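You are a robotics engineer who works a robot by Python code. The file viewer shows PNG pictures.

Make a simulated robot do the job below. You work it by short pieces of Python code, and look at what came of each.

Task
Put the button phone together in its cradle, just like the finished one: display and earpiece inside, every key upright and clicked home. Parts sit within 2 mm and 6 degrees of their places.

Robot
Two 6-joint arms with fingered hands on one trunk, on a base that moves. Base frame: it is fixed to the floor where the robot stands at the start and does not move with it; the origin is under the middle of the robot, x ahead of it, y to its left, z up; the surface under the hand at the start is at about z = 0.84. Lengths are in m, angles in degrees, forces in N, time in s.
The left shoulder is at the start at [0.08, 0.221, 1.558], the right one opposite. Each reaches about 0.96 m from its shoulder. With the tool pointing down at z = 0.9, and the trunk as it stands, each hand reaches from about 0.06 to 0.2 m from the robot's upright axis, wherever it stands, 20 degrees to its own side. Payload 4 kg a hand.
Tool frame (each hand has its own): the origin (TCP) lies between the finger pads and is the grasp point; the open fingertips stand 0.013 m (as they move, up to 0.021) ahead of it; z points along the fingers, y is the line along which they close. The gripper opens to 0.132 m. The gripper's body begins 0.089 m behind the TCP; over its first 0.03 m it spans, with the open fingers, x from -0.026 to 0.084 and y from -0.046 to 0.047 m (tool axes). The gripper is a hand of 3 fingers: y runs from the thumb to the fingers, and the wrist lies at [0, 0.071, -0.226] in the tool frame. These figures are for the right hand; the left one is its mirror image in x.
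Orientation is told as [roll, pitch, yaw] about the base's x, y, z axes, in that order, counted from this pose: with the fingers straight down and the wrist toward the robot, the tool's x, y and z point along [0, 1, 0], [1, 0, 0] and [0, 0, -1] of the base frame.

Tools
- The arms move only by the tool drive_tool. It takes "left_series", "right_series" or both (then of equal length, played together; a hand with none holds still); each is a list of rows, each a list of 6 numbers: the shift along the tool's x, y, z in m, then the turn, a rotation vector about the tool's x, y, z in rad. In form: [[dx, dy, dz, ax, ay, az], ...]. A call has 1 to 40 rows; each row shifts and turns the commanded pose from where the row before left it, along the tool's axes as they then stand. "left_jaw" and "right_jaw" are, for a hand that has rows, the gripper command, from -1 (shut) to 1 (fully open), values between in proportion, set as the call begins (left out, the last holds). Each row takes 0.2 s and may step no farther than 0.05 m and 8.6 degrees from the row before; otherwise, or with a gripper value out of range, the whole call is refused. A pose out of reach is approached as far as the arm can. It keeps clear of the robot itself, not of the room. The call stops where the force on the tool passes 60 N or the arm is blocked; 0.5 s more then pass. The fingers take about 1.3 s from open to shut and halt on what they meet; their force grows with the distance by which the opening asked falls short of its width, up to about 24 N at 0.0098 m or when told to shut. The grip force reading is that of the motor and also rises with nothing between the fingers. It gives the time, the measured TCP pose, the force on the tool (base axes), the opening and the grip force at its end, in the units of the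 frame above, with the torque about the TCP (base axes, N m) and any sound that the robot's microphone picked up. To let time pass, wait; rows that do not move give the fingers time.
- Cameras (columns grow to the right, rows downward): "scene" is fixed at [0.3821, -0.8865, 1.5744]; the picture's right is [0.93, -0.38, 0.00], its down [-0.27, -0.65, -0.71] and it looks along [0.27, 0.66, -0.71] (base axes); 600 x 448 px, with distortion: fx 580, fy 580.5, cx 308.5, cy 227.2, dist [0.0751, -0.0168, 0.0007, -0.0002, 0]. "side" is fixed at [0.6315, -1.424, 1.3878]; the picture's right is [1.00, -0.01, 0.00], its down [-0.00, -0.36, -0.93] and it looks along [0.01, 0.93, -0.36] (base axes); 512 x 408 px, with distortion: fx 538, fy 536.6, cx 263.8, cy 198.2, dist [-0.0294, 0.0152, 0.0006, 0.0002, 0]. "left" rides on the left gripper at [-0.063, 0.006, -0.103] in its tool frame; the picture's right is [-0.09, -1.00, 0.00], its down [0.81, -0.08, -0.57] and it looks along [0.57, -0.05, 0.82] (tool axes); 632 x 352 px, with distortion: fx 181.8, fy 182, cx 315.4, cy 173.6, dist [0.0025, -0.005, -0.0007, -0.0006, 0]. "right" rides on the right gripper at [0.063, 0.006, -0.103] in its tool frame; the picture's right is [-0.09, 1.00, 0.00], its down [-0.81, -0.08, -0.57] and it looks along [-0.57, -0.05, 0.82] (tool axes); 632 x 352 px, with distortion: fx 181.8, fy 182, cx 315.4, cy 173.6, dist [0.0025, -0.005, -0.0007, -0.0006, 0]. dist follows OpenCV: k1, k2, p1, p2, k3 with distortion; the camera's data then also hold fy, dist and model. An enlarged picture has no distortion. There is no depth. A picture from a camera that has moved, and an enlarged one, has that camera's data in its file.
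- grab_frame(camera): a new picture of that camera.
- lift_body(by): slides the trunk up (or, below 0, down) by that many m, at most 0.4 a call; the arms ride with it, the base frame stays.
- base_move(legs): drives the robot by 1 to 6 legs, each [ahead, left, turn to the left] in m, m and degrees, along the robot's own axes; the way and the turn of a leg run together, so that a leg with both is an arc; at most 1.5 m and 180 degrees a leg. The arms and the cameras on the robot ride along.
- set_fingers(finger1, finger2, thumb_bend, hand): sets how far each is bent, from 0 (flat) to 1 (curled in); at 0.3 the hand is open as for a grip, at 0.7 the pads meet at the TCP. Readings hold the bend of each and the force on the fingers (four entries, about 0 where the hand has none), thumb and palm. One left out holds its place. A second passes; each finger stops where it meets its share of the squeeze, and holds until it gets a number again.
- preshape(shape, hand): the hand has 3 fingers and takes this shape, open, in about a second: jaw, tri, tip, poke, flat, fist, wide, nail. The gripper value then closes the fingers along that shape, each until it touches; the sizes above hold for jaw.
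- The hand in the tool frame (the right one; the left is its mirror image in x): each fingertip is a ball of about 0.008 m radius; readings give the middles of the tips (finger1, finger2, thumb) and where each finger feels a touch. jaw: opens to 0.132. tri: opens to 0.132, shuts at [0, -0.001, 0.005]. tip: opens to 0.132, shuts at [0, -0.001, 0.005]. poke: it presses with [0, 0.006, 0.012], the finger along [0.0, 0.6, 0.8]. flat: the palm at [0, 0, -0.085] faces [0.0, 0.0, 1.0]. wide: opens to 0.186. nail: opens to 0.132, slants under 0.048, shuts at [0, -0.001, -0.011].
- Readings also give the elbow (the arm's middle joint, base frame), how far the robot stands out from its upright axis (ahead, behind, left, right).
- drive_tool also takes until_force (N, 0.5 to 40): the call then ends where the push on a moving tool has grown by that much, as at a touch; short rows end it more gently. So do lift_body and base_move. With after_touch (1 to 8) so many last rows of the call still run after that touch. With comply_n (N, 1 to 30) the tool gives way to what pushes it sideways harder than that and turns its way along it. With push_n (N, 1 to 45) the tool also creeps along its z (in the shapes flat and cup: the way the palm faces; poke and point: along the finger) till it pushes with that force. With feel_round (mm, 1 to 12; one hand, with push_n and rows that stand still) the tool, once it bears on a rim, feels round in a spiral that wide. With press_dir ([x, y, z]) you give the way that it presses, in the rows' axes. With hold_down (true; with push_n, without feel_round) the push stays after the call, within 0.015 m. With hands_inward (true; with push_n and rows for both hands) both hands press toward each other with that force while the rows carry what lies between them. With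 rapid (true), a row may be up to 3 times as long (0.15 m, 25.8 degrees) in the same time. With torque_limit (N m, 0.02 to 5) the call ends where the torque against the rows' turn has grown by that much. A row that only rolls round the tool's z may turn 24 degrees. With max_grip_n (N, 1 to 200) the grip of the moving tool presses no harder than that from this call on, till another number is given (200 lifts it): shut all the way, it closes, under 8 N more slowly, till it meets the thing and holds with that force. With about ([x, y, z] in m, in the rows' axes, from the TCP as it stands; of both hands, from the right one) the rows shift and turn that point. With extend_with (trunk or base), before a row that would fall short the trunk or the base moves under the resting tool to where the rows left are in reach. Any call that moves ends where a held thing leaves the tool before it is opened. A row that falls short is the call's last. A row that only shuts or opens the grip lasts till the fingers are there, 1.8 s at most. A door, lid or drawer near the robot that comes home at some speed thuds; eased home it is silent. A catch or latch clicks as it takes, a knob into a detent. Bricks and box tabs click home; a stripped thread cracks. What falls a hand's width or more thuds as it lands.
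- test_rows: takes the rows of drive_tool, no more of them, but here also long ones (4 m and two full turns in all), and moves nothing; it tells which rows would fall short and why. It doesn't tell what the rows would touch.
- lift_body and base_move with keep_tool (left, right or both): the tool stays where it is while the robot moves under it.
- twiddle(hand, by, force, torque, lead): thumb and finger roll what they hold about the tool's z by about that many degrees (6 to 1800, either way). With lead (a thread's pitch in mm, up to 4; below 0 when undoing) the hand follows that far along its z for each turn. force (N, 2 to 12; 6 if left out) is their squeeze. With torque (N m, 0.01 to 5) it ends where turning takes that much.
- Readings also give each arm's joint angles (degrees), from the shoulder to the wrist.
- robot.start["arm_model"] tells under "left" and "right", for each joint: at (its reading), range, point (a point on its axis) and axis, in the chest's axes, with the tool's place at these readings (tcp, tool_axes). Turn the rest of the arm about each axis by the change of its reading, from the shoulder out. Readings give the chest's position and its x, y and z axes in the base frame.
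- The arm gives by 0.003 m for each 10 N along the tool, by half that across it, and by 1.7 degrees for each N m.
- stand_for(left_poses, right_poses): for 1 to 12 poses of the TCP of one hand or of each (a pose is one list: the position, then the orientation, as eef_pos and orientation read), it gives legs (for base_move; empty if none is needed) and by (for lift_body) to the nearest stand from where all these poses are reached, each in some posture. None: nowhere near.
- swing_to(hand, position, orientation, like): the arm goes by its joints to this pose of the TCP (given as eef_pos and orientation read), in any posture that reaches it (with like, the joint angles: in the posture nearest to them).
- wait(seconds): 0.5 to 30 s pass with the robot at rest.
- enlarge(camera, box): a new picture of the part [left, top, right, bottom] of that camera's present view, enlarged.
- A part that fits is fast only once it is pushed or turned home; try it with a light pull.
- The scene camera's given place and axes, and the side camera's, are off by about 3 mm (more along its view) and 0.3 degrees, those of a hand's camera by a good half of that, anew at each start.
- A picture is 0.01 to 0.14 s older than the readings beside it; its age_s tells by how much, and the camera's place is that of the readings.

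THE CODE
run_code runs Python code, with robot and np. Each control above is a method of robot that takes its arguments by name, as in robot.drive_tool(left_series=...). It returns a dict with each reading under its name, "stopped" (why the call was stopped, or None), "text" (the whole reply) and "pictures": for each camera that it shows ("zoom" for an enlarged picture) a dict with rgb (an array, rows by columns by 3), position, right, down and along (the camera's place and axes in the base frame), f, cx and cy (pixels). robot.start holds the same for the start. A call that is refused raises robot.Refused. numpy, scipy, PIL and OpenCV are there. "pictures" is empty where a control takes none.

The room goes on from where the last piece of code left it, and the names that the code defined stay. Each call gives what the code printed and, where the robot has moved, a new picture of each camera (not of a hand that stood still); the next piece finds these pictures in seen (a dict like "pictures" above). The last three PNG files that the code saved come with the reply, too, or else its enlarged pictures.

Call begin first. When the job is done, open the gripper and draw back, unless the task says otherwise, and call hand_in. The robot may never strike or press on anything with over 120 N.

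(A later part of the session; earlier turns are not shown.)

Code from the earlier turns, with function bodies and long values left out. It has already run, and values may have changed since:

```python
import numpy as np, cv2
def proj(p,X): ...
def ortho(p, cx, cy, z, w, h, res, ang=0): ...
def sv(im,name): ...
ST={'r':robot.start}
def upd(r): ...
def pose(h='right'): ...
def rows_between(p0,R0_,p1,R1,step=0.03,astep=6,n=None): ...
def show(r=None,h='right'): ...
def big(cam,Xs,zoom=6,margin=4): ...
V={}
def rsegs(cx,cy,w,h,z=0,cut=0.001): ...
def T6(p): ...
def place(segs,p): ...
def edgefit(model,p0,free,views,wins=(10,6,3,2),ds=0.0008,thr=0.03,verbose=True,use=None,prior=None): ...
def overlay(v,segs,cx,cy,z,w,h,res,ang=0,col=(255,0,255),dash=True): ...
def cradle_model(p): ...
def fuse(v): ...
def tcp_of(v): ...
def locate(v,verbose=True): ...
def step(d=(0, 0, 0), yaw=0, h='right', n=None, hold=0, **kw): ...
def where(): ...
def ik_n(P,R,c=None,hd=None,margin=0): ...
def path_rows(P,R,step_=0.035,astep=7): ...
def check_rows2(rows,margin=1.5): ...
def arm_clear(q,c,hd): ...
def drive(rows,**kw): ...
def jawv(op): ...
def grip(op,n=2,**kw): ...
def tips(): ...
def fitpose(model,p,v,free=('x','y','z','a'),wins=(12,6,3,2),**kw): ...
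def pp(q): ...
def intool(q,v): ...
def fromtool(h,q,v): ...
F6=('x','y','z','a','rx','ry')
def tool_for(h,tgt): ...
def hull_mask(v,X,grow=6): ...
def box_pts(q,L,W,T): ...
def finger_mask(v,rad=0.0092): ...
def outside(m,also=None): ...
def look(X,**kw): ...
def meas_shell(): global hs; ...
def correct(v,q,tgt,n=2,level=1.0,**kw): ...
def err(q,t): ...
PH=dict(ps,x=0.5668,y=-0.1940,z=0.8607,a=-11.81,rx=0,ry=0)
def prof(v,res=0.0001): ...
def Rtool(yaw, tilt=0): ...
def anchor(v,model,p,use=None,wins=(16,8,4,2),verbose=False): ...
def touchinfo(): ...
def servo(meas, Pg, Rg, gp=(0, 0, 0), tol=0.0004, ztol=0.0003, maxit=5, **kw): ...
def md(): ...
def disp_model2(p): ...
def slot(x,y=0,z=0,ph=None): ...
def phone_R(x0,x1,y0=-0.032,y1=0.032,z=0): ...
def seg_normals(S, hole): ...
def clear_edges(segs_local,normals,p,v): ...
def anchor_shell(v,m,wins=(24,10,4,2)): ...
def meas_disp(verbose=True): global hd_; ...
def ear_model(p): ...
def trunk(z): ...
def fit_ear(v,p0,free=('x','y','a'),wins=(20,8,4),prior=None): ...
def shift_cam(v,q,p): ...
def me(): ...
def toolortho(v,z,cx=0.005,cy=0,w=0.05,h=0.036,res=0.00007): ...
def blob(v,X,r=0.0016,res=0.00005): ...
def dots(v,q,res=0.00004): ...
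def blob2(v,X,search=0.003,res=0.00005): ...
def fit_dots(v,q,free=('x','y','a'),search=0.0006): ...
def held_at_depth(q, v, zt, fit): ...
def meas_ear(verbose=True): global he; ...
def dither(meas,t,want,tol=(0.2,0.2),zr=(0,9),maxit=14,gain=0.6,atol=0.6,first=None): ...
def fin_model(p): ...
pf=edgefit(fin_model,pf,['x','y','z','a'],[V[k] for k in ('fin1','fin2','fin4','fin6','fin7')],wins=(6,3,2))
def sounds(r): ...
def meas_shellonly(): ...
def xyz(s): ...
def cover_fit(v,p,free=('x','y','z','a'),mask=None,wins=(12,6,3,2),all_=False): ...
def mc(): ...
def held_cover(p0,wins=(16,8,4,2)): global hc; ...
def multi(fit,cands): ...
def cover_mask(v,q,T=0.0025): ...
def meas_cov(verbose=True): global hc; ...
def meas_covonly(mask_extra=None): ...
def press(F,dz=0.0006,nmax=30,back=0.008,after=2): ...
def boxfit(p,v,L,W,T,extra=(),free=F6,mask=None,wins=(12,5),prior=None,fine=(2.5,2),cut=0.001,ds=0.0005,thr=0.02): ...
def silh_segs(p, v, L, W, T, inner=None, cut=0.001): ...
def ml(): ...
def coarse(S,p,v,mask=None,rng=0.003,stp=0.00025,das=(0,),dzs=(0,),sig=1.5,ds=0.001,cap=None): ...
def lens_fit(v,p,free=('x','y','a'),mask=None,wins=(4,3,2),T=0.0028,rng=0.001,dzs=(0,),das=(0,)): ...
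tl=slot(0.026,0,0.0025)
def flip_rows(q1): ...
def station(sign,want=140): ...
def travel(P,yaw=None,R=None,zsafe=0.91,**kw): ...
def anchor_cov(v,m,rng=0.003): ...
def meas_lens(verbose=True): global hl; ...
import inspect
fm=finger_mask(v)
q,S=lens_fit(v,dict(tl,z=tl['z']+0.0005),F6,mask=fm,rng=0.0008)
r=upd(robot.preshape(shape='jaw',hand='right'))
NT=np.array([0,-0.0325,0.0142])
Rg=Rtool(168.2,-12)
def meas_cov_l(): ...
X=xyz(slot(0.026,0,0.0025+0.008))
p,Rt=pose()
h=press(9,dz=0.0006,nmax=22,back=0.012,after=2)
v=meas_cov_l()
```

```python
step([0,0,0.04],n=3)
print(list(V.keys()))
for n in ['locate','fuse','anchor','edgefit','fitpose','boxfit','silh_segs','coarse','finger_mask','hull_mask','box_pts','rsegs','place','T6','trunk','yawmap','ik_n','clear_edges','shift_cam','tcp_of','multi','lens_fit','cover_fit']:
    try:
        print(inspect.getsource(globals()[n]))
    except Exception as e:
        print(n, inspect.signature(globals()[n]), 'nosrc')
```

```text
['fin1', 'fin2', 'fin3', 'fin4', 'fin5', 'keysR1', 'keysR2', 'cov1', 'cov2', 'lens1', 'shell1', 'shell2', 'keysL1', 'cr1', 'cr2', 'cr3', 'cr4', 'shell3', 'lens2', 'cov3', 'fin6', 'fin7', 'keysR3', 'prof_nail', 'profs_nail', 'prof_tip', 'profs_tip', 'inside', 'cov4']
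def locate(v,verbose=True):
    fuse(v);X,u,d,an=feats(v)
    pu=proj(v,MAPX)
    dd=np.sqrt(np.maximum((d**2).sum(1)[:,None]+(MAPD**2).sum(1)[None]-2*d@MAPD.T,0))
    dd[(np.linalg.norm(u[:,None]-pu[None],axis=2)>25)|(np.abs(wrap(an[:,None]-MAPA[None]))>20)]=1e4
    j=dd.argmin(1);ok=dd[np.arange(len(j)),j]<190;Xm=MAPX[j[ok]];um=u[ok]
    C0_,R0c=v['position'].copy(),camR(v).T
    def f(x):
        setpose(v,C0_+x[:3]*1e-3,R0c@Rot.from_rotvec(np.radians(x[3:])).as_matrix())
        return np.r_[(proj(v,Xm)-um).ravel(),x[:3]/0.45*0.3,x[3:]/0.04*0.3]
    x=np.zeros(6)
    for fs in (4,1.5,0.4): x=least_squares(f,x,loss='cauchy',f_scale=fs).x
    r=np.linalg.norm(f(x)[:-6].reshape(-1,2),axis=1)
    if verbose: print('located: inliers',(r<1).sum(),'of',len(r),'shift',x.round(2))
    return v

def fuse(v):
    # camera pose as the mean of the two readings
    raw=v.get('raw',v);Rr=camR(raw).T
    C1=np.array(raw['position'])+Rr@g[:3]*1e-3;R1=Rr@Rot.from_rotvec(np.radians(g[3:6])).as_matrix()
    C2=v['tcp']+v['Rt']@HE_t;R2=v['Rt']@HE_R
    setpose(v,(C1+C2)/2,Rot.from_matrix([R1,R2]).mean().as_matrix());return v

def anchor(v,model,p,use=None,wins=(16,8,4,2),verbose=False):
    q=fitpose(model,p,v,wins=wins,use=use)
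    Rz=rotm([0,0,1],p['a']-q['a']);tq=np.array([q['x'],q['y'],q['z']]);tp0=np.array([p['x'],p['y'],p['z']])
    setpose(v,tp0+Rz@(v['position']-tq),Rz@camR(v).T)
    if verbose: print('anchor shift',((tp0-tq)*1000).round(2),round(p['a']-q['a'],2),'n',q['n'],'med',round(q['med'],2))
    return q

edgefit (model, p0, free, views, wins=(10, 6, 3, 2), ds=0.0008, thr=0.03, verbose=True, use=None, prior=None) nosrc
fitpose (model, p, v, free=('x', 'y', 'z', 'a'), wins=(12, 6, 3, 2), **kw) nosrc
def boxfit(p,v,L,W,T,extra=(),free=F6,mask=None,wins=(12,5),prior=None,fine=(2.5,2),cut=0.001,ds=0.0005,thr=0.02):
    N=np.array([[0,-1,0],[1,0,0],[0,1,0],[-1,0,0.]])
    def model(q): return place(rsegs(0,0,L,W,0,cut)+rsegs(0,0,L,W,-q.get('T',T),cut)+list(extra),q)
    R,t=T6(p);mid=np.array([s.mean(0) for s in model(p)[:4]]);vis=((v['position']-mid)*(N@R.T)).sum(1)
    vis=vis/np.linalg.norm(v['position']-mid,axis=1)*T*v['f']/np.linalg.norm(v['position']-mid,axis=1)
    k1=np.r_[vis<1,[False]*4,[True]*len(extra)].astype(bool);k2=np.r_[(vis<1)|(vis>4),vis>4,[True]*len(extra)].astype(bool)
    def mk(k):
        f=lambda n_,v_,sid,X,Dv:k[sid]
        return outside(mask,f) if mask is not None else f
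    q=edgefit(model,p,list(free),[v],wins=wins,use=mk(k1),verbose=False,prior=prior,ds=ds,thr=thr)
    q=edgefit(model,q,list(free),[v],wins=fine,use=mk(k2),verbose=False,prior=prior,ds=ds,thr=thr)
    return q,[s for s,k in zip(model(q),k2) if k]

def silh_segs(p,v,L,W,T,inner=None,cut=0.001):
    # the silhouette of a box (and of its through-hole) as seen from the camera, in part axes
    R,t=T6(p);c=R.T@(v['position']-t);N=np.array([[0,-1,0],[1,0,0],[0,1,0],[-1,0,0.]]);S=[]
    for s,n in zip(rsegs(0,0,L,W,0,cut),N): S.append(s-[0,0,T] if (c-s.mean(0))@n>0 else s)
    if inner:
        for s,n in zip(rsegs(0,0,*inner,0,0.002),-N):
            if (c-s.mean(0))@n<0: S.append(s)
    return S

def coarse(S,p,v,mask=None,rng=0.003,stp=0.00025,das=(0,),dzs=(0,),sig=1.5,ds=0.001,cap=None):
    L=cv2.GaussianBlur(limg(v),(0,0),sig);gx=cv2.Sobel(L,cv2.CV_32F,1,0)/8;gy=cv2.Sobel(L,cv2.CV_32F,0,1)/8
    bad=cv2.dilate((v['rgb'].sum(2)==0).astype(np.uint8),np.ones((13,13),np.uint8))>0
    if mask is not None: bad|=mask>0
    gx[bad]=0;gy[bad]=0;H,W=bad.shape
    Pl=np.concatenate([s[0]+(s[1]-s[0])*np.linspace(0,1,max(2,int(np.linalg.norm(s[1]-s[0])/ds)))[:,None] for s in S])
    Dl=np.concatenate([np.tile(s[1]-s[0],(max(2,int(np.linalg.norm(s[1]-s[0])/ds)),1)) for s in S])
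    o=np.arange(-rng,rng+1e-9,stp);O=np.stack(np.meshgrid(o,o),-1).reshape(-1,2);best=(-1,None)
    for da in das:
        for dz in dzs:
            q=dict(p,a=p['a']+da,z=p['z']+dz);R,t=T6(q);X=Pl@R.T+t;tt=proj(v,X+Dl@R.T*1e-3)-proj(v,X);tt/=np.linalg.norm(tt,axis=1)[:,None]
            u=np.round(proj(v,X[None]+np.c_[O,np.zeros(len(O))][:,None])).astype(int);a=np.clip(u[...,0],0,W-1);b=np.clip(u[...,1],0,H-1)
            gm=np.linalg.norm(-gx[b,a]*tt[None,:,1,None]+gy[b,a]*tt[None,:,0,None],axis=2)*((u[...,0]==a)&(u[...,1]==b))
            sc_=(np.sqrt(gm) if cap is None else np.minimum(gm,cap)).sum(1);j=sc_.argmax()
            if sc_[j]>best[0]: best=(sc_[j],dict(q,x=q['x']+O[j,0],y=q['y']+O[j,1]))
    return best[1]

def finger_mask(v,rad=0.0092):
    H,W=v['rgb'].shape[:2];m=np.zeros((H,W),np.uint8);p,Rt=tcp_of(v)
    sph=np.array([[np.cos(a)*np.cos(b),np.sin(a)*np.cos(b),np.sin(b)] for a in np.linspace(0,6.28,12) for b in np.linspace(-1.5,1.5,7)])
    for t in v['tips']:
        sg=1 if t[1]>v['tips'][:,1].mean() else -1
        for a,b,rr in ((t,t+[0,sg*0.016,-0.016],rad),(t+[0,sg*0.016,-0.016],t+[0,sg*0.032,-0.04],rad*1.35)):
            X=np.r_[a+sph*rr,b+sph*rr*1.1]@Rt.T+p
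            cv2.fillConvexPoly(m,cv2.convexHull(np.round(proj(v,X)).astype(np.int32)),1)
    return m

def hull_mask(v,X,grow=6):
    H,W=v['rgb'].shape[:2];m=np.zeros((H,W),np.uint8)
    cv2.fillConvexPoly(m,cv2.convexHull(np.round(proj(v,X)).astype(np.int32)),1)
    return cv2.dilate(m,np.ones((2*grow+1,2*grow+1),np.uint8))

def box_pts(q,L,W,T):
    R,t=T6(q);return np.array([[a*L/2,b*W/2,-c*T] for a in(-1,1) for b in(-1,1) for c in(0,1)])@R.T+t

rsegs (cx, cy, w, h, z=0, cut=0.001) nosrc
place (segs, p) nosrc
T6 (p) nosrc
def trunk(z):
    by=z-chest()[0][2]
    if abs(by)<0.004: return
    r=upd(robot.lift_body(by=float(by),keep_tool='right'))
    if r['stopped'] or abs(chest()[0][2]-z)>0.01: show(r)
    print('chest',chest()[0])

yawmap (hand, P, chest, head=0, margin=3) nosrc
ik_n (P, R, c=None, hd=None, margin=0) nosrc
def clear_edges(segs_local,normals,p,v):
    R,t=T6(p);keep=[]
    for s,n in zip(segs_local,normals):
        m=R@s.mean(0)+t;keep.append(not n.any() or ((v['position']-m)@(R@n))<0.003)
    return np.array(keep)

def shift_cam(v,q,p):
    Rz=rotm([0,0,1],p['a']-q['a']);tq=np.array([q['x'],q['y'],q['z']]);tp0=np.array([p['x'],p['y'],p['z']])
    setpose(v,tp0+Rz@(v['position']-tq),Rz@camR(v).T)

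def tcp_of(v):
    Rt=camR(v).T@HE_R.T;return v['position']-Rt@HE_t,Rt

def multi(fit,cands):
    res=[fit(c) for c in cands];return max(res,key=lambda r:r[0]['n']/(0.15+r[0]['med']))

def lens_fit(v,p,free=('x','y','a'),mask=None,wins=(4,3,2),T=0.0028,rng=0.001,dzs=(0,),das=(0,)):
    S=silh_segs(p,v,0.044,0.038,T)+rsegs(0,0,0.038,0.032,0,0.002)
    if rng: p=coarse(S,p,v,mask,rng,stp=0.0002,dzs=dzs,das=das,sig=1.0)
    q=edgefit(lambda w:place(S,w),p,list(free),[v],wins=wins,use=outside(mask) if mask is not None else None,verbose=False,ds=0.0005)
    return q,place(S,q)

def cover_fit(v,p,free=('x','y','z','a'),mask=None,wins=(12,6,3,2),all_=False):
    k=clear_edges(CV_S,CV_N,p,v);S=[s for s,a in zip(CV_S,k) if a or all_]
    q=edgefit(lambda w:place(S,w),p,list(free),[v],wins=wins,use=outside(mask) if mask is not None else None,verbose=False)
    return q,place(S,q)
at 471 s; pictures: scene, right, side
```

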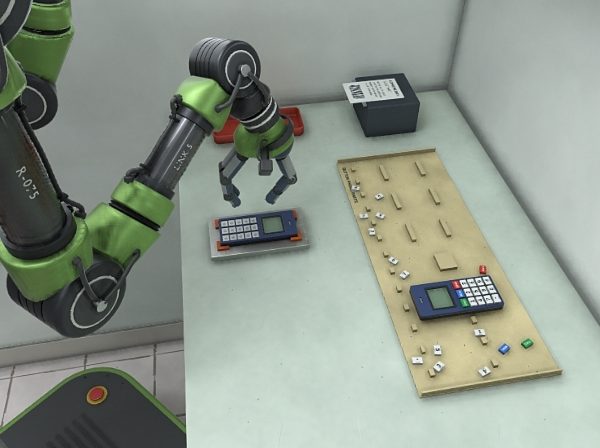

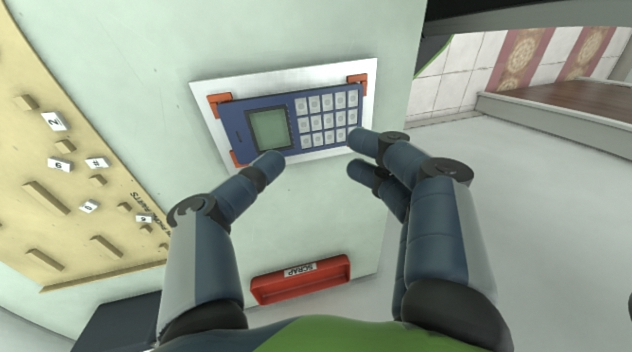

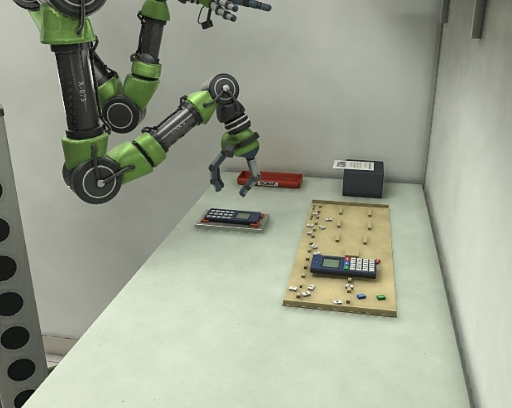

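```python
sv(ortho(V['keysL1'],0.775,-0.21,0.849,0.12,0.18,0.00018),'a.png')
sv(ortho(V['keysR3'],0.78,-0.54,0.849,0.22,0.12,0.00018),'b.png')
sv(ortho(V['keysR2'],0.82,-0.43,0.849,0.22,0.22,0.00022),'c.png')
for k in V:
    if isinstance(V[k],dict) and 'position' in V[k]: print(k,np.round(V[k]['position'],3),V[k]['rgb'].shape)
```

```text
fin1 [ 0.837 -0.458  1.002] (1123, 1118, 3)
fin2 [ 0.908 -0.458  1.003] (1144, 842, 3)
fin3 [ 0.893 -0.439  1.   ] (1330, 1049, 3)
fin4 [ 0.836 -0.476  1.003] (1180, 1530, 3)
fin5 [ 0.872 -0.459  1.042] (1137, 774, 3)
keysR1 [ 0.821 -0.548  1.004] (1222, 1271, 3)
keysR2 [ 0.871 -0.578  1.003] (1411, 1292, 3)
cov1 [ 0.92  -0.349  1.002] (1388, 1479, 3)
cov2 [ 0.845 -0.354  1.003] (1253, 1807, 3)
lens1 [ 0.95  -0.243  1.003] (1420, 958, 3)
shell1 [ 0.948 -0.162  1.011] (1259, 923, 3)
shell2 [ 0.879 -0.192  1.002] (1318, 1839, 3)
keysL1 [ 0.809 -0.219  1.003] (883, 1755, 3)
cr1 [ 0.661 -0.208  1.003] (1190, 1049, 3)
cr2 [ 0.612 -0.197  1.012] (1155, 1215, 3)
cr3 [ 0.628 -0.24   1.   ] (1352, 1302, 3)
cr4 [ 0.557 -0.229  1.002] (1031, 1717, 3)
shell3 [ 0.831 -0.197  1.002] (1086, 1832, 3)
lens2 [ 0.833 -0.272  1.002] (1191, 1870, 3)
cov3 [ 0.773 -0.337  1.003] (1341, 1716, 3)
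fin6 [ 0.747 -0.436  1.001] (1311, 1007, 3)
fin7 [ 0.772 -0.481  1.004] (1184, 1433, 3)
keysR3 [ 0.706 -0.525  1.001] (1330, 1153, 3)
prof_nail [ 0.382 -0.886  1.574] (447, 600, 3)
profs_nail [ 0.632 -1.424  1.388] (410, 512, 3)
prof_tip [ 0.382 -0.886  1.574] (447, 600, 3)
profs_tip [ 0.632 -1.424  1.388] (410, 512, 3)
inside [ 0.571 -0.252  1.002] (608, 1182, 3)
cov4 [ 0.906 -0.316  0.986] (1211, 975, 3)
at 471 s; pictures: a.png, b.png, c.png
```

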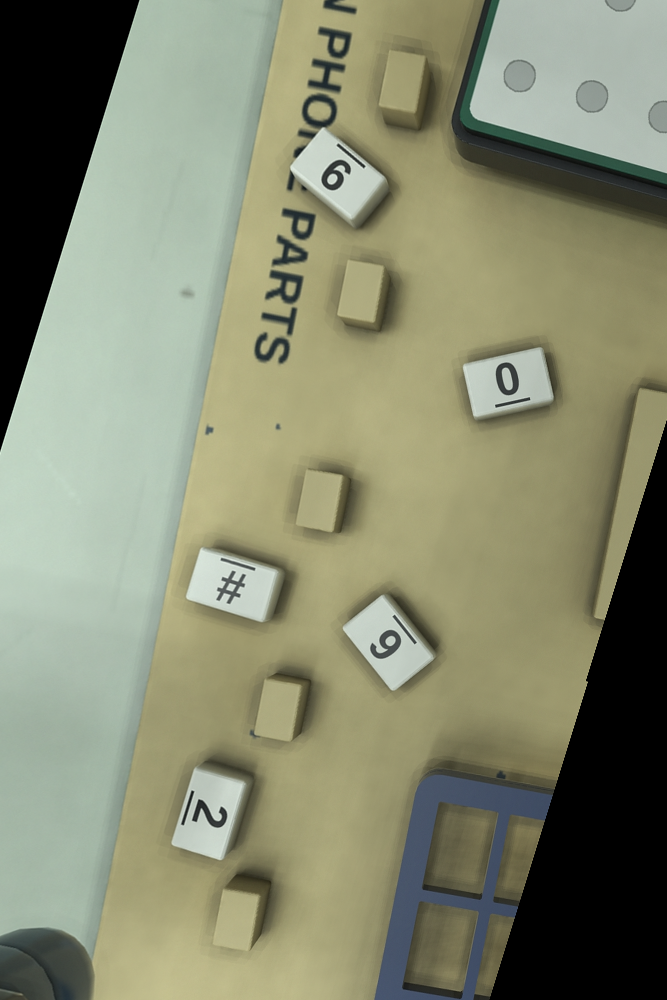

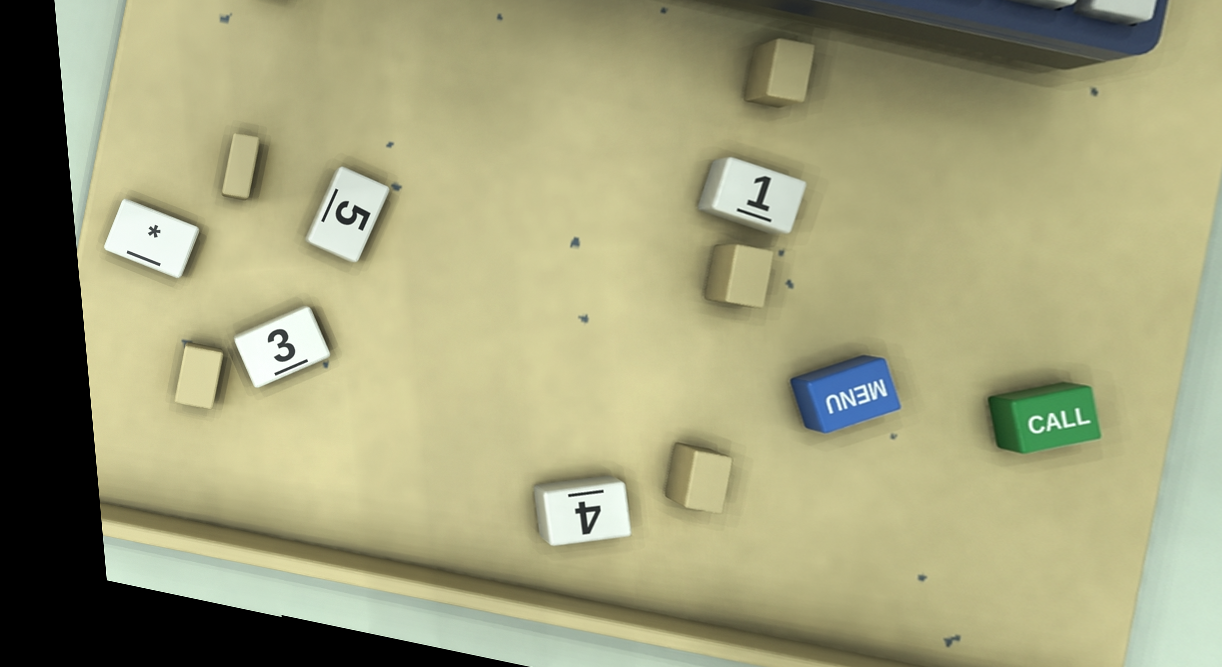

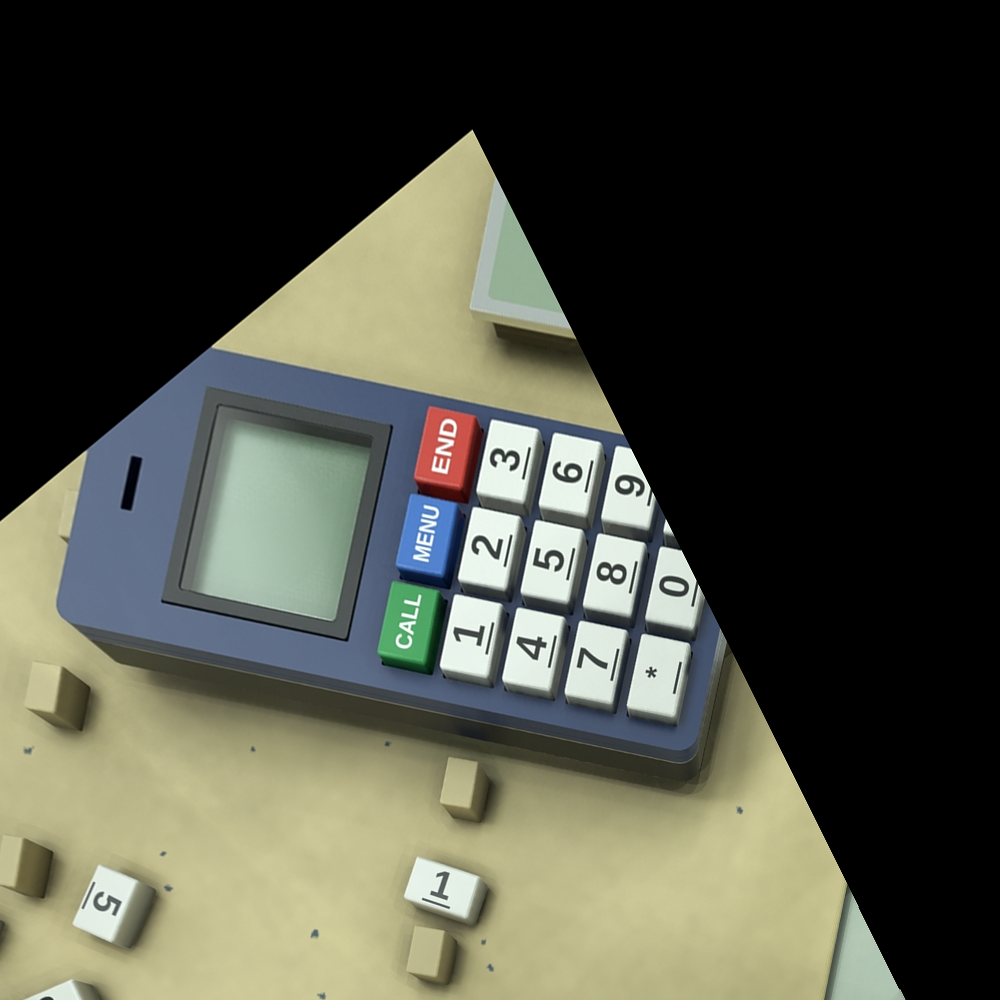

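```python
sv(ortho(V['cov3'],0.755,-0.34,0.849,0.12,0.16,0.00018),'a.png')
sv(ortho(V['fin3'],0.875,-0.42,0.849,0.10,0.10,0.00015),'b.png')
sv(ortho(V['fin6'],0.74,-0.43,0.849,0.12,0.18,0.00018),'c.png')
```

```text
at 471 s; pictures: a.png, b.png, c.png
```

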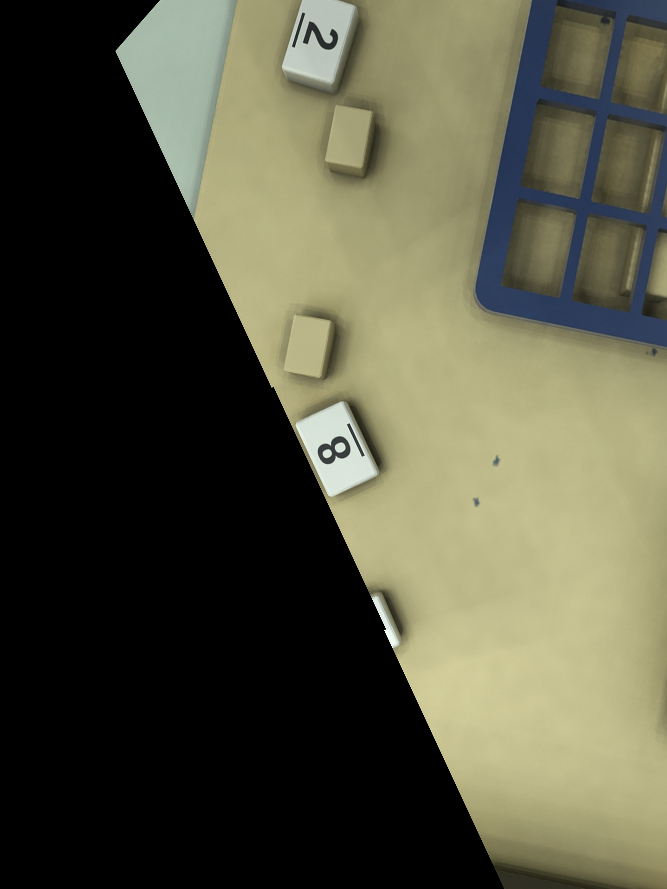

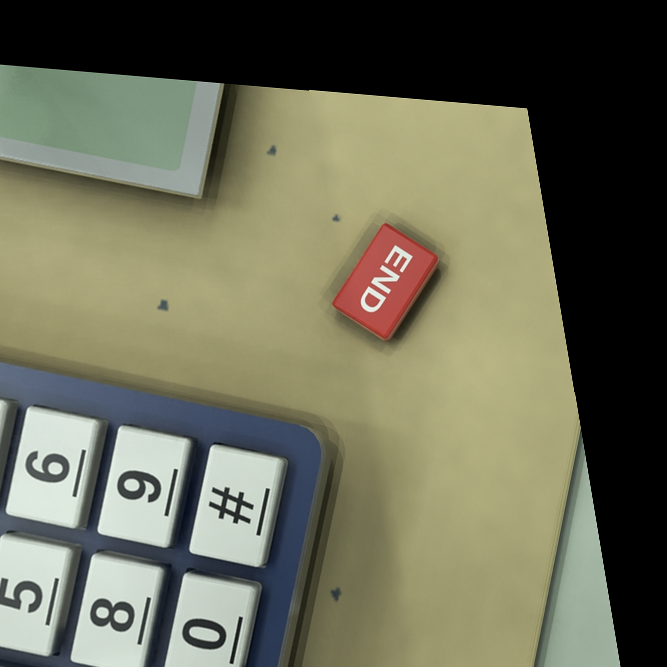

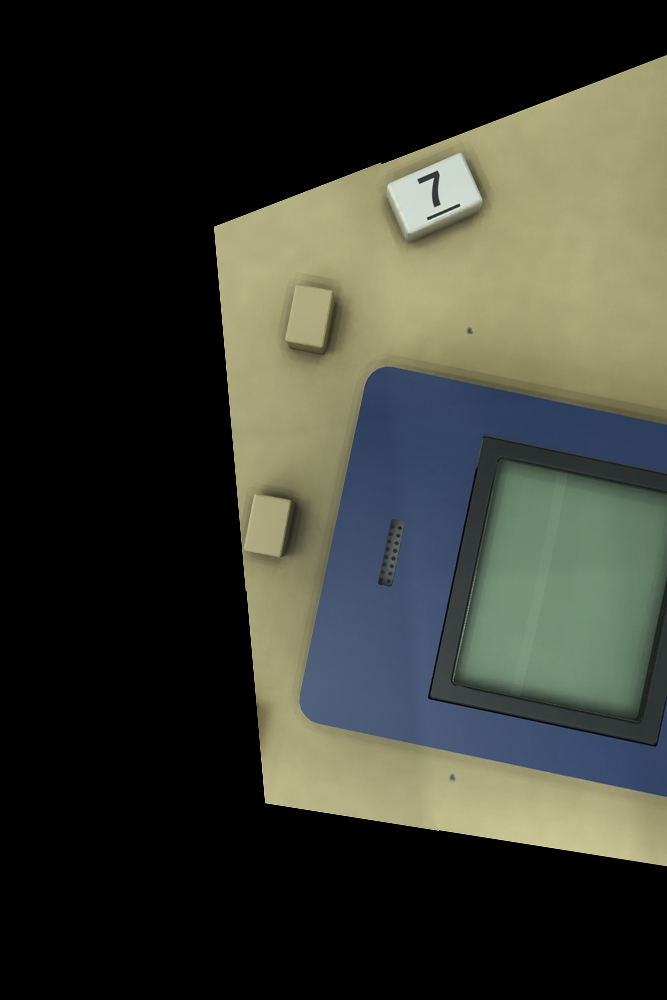

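```python
upd(robot.preshape(shape='nail',hand='right'));r=grip(0.010)
travel([0.62,-0.36,0.90],R=Rtool(168,2.4),zsafe=0.90)
print(tips(),ST['r']['right_opening'] if 'right_opening' in ST['r'] else [k for k in ST['r'].keys()])
p,Rt=pose()
vs=big('side',np.array([p+[a,b,c] for a in(-0.05,0.05) for b in (-0.02,0.02) for c in (-0.02,0.05)]))
vc=big('scene',np.array([p+[a,b,c] for a in(-0.05,0.05) for b in (-0.02,0.02) for c in (-0.02,0.05)]))
def prof(vv,x0,res=0.0001,w=0.09,h=0.06):
    W=int(w/res);H=int(h/res)
    a,b=np.meshgrid((np.arange(W)-W/2)*res,(np.arange(H)-H*0.75)*res)
    X=p+x0*Rt[:,0]-a[...,None]*Rt[:,1]+b[...,None]*Rt[:,2];uv=proj(vv,X).astype(np.float32)
    im=cv2.remap(vv['rgb'],uv[...,0],uv[...,1],cv2.INTER_CUBIC)
    for t in tips()[[0,2]]:
        cv2.circle(im,(int(W/2-t[1]/res),int(H*0.75+t[2]/res)),int(0.008/res),(255,0,255),1)
    return im
sv(prof(vs,0.006),'a.png');sv(prof(vc,0.006),'b.png')
v=look(p+np.array([[a,b,c] for a in(-0.03,0.03) for b in (-0.04,0.04) for c in (-0.0,0.01)])@Rt.T)
sv(toolortho(v,-0.002,0.004,0,0.08,0.06,0.00008),'c.png')
```

```text
[[ 0.0121  0.0133 -0.0108]
 [-0.0122  0.0131 -0.0115]
 [-0.0006 -0.0139 -0.0117]] 0.0098
at 477 s; pictures: scene, right, side, a.png, b.png, c.png
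```

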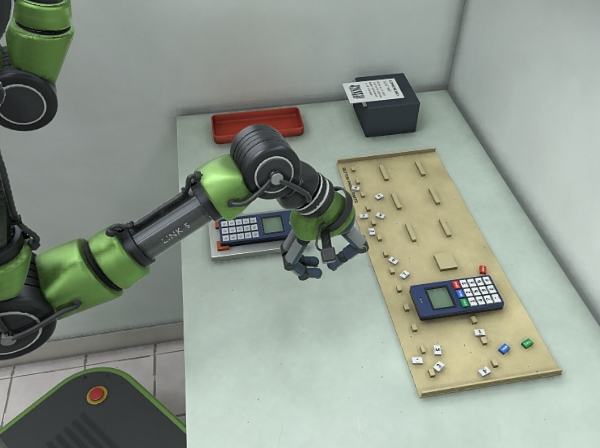

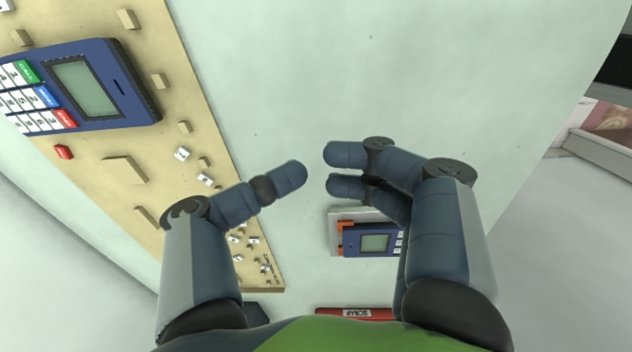

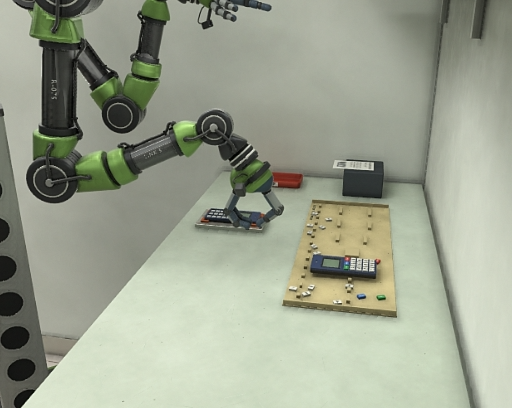

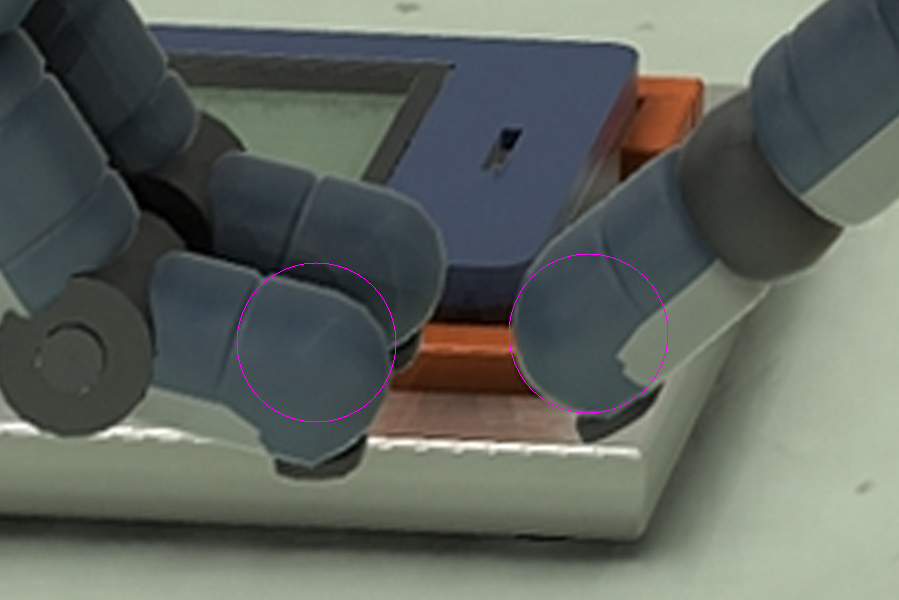

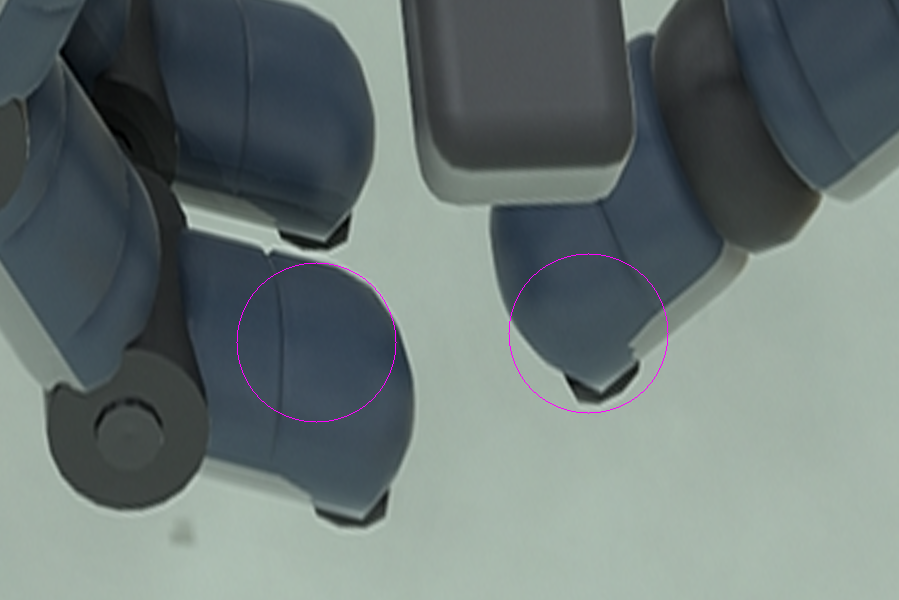

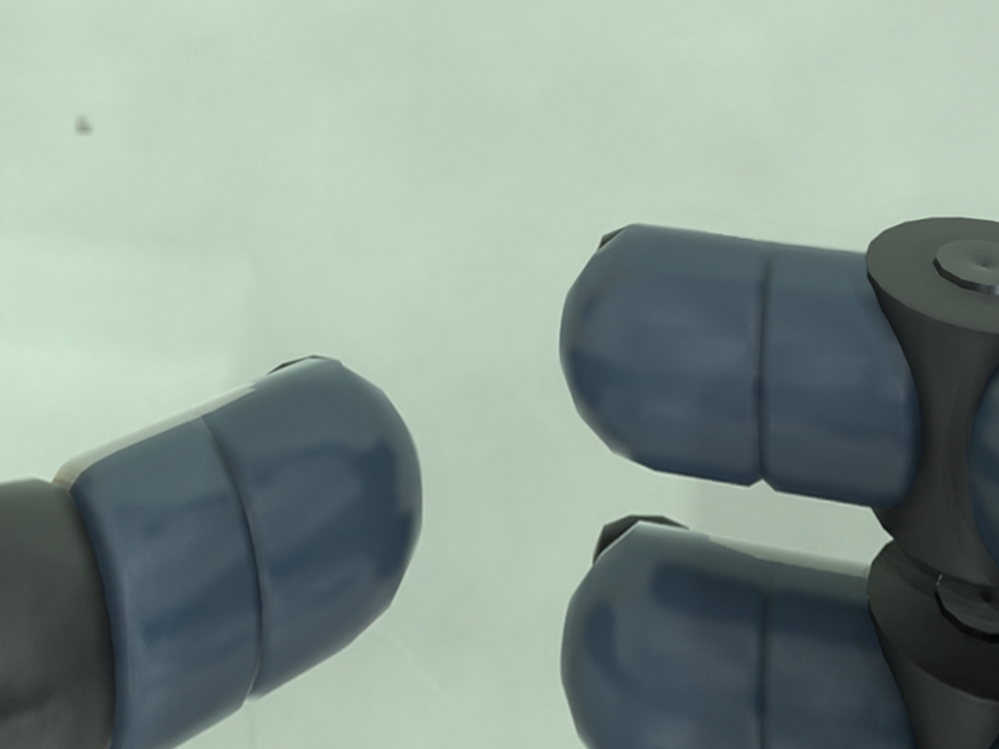

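```python
def px2(u,w,cx,cy,W,H,res): return np.array([cx+(u-(W-1)/2)*res,cy-(w-(H-1)/2)*res])
A=lambda u,w:px2(u,w,0.775,-0.21,667,1000,0.00018);B_=lambda u,w:px2(u,w,0.78,-0.54,1222,667,0.00018)
A2=lambda u,w:px2(u,w,0.755,-0.34,667,889,0.00018);C_=lambda u,w:px2(u,w,0.74,-0.43,667,1000,0.00018);E_=lambda u,w:px2(u,w,0.875,-0.42,667,667,0.00015)
KT=0.849
K0={'6':(A(338,175),-128,'keysL1'),'0':(A(508,382),102,'keysL1'),'#':(A(234,585),-104,'keysL1'),'9':(A(390,642),-141,'keysL1'),'2':(A(208,815),-16,'keysL1'),
'*':(B_(152,238),70,'keysR3'),'5':(B_(350,214),-25,'keysR3'),'3':(B_(283,347),113,'keysR3'),'4':(B_(587,513),-84,'keysR3'),'1':(B_(760,195),72,'keysR3'),'MENU':(B_(855,394),-72,'keysR3'),'CALL':(B_(1057,417),100,'keysR3'),
'8':(A2(337,449),-156,'cov3'),'7':(C_(433,193),112,'fin6'),'END':(E_(385,281),-32,'fin3')}
def key_fit(v,p,free=('x','y','a'),mask=None,rng=0.002,das=(-4,-2,0,2,4),wins=(4,3,2)):
    S=silh_segs(p,v,0.010,0.015,0.0055,cut=0.0012)
    if rng: p=coarse(S,p,v,mask,rng,stp=0.0002,das=das,sig=1.2,ds=0.0005)
    q=edgefit(lambda w:place(S,w),p,list(free),[v],wins=wins,use=outside(mask) if mask is not None else None,verbose=False,ds=0.0003)
    return q,place(S,q)
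KP={};ims=[]
for k,(c,a,vn) in K0.items():
    q,S=key_fit(V[vn],dict(x=c[0],y=c[1],z=KT,a=a,rx=0,ry=0));KP[k]=q;print(k,pp(q))
    ims.append(overlay(V[vn],S+place(rsegs(0,0,0.010,0.015),q),q['x'],q['y'],KT,0.024,0.024,0.0001,ang=q['a']-90))
sv(np.vstack([np.hstack(ims[i:i+5]) for i in (0,5,10)]),'a.png')
```

```text
6 x=775.80 y=-151.26 z=849.00 a=-129.63 rx=0.00 ry=0.00 n=129.00 med=0.40
0 x=806.47 y=-188.81 z=849.00 a=102.43 rx=0.00 ry=0.00 n=136.00 med=0.25
# x=756.51 y=-225.12 z=849.00 a=-107.14 rx=0.00 ry=0.00 n=131.00 med=0.69
9 x=784.71 y=-235.83 z=849.00 a=-141.44 rx=0.00 ry=0.00 n=138.00 med=0.16
2 x=752.67 y=-266.41 z=849.00 a=-17.19 rx=0.00 ry=0.00 n=138.00 med=0.11
* x=697.33 y=-522.90 z=849.00 a=68.43 rx=0.00 ry=0.00 n=136.00 med=0.17
5 x=732.89 y=-518.60 z=849.00 a=-23.08 rx=0.00 ry=0.00 n=136.00 med=0.88
3 x=720.84 y=-542.47 z=849.00 a=113.30 rx=0.00 ry=0.00 n=138.00 med=0.13
4 x=775.68 y=-572.37 z=849.00 a=-82.48 rx=0.00 ry=0.00 n=138.00 med=0.30
1 x=806.67 y=-515.11 z=849.00 a=71.73 rx=0.00 ry=0.00 n=134.00 med=0.20
MENU x=823.63 y=-551.05 z=849.00 a=-71.69 rx=0.00 ry=0.00 n=98.00 med=0.30
CALL x=859.98 y=-555.32 z=849.00 a=101.21 rx=0.00 ry=0.00 n=95.00 med=0.31
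8 x=755.61 y=-340.82 z=849.00 a=-155.01 rx=0.00 ry=0.00 n=136.00 med=0.24
7 x=758.53 y=-374.74 z=849.00 a=113.37 rx=0.00 ry=0.00 n=127.00 med=0.09
END x=882.53 y=-412.11 z=849.00 a=-32.84 rx=0.00 ry=0.00 n=130.00 med=0.35
at 477 s; pictures: a.png
```

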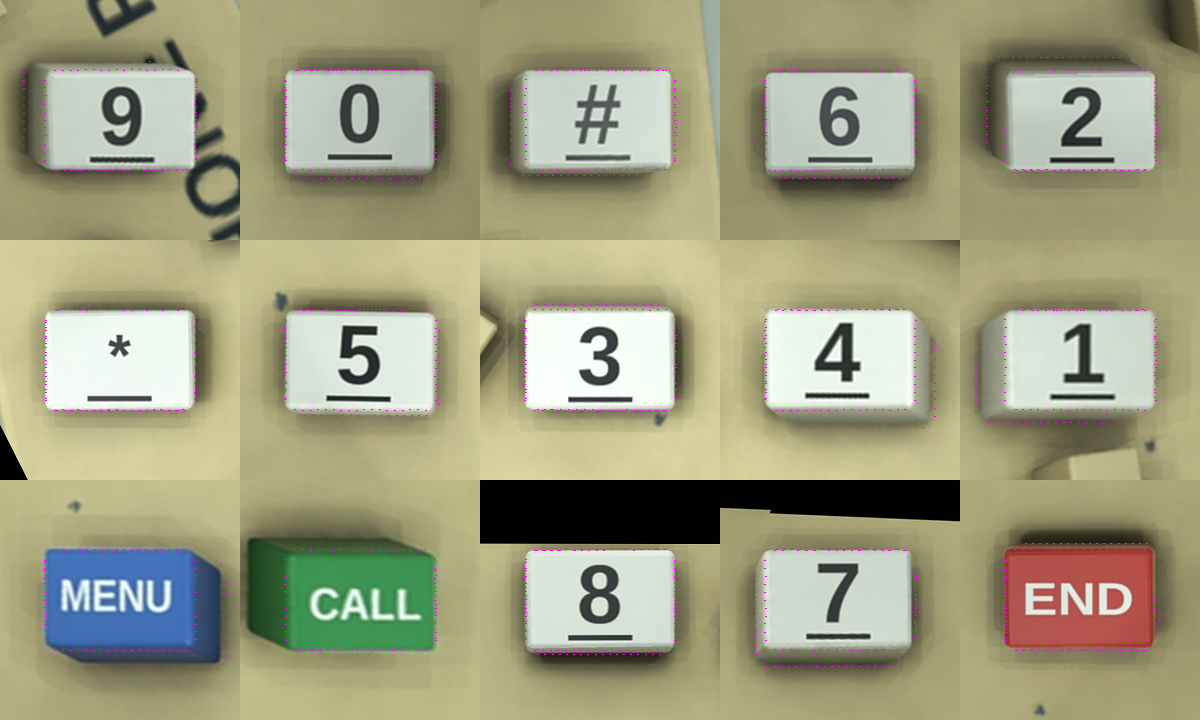

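```python
KP['6'],KP['9']=KP['9'],KP['6'];K0['6'],K0['9']=K0['9'],K0['6']
LAY=[['CALL','MENU','END'],['1','2','3'],['4','5','6'],['7','8','9'],['*','0','#']]
KXY={LAY[i][j]:(-0.006-i*0.0126,0.0176*(1-j)) for i in range(5) for j in range(3)}
print(pp(pf))
ims=[]
for vn in ['fin1','fin2','fin4','fin5']:
    c=slot(-0.0312,0,0.0055,pf)
    S=sum([place(rsegs(0,0,0.010,0.015),slot(*KXY[k],0.0055,pf)) for k in KXY],[])
    ims.append(overlay(V[vn],S,c['x'],c['y'],c['z'],0.058,0.068,0.0001,ang=pf['a']-90))
sv(np.hstack(ims[:2]),'a.png');sv(np.hstack(ims[2:]),'b.png')
```

```text
x=804.92 y=-450.75 z=862.02 a=168.12 n=2205.00 med=0.14
at 477 s; pictures: a.png, b.png
```

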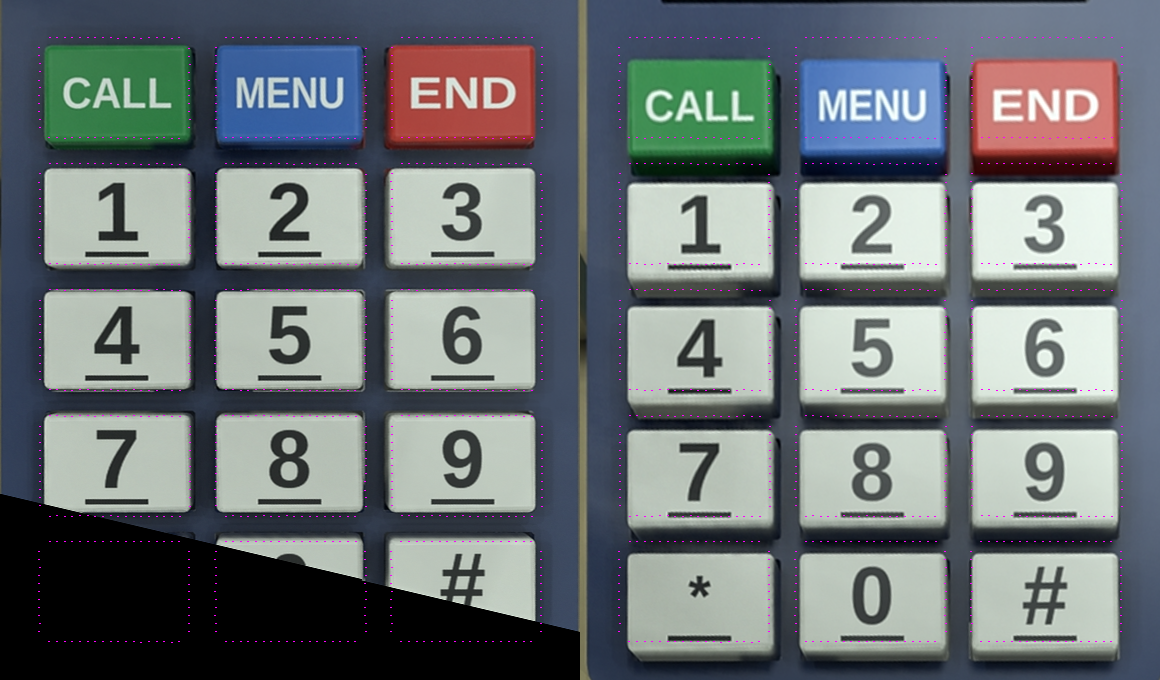

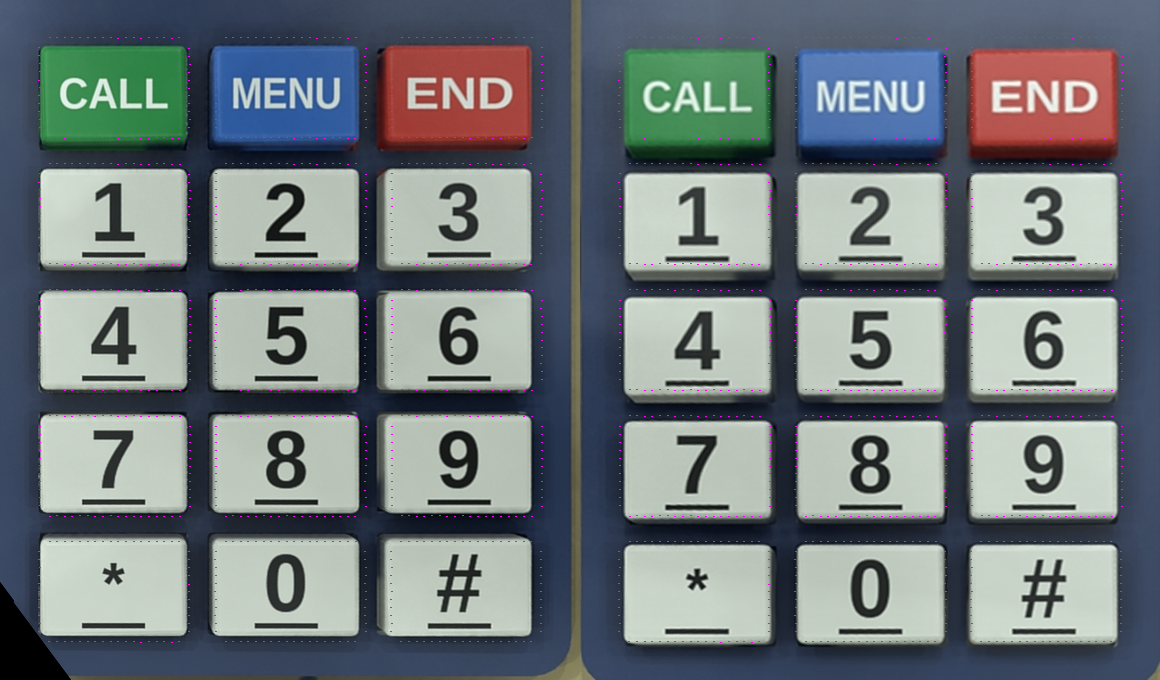

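```python
ims=[]
for vn in ['fin1','fin2','fin4','fin5']:
    c=slot(-0.0312,0,0.003,pf)
    S=sum([place(rsegs(0,0,0.010,0.015),slot(*KXY[k],0.003,pf)) for k in KXY],[])
    ims.append(overlay(V[vn],S,c['x'],c['y'],c['z'],0.058,0.068,0.0001,ang=pf['a']-90))
sv(np.hstack(ims[:2]),'a.png');sv(np.hstack(ims[2:]),'b.png')
TR=0.00005
gx_,gy_=np.meshgrid((np.arange(241)-120)*-TR,(np.arange(341)-170)*-TR,indexing='ij')   # rows: key x (up), columns: key y (left)
TG=np.stack([gx_,gy_,np.zeros_like(gx_)],-1)
def keyview(v,q,G=TG):
    R,t=T6(q);uv=proj(v,G@R.T+t).astype(np.float32);return cv2.remap(v['rgb'],uv[...,0],uv[...,1],cv2.INTER_CUBIC)
sv(np.vstack([np.hstack([keyview(V[vn],slot(*KXY[k],0.003,pf)) for vn in ['fin1','fin2','fin4','fin5']]) for k in ['MENU','5','7']]),'c.png')
```

```text
at 477 s; pictures: a.png, b.png, c.png
```

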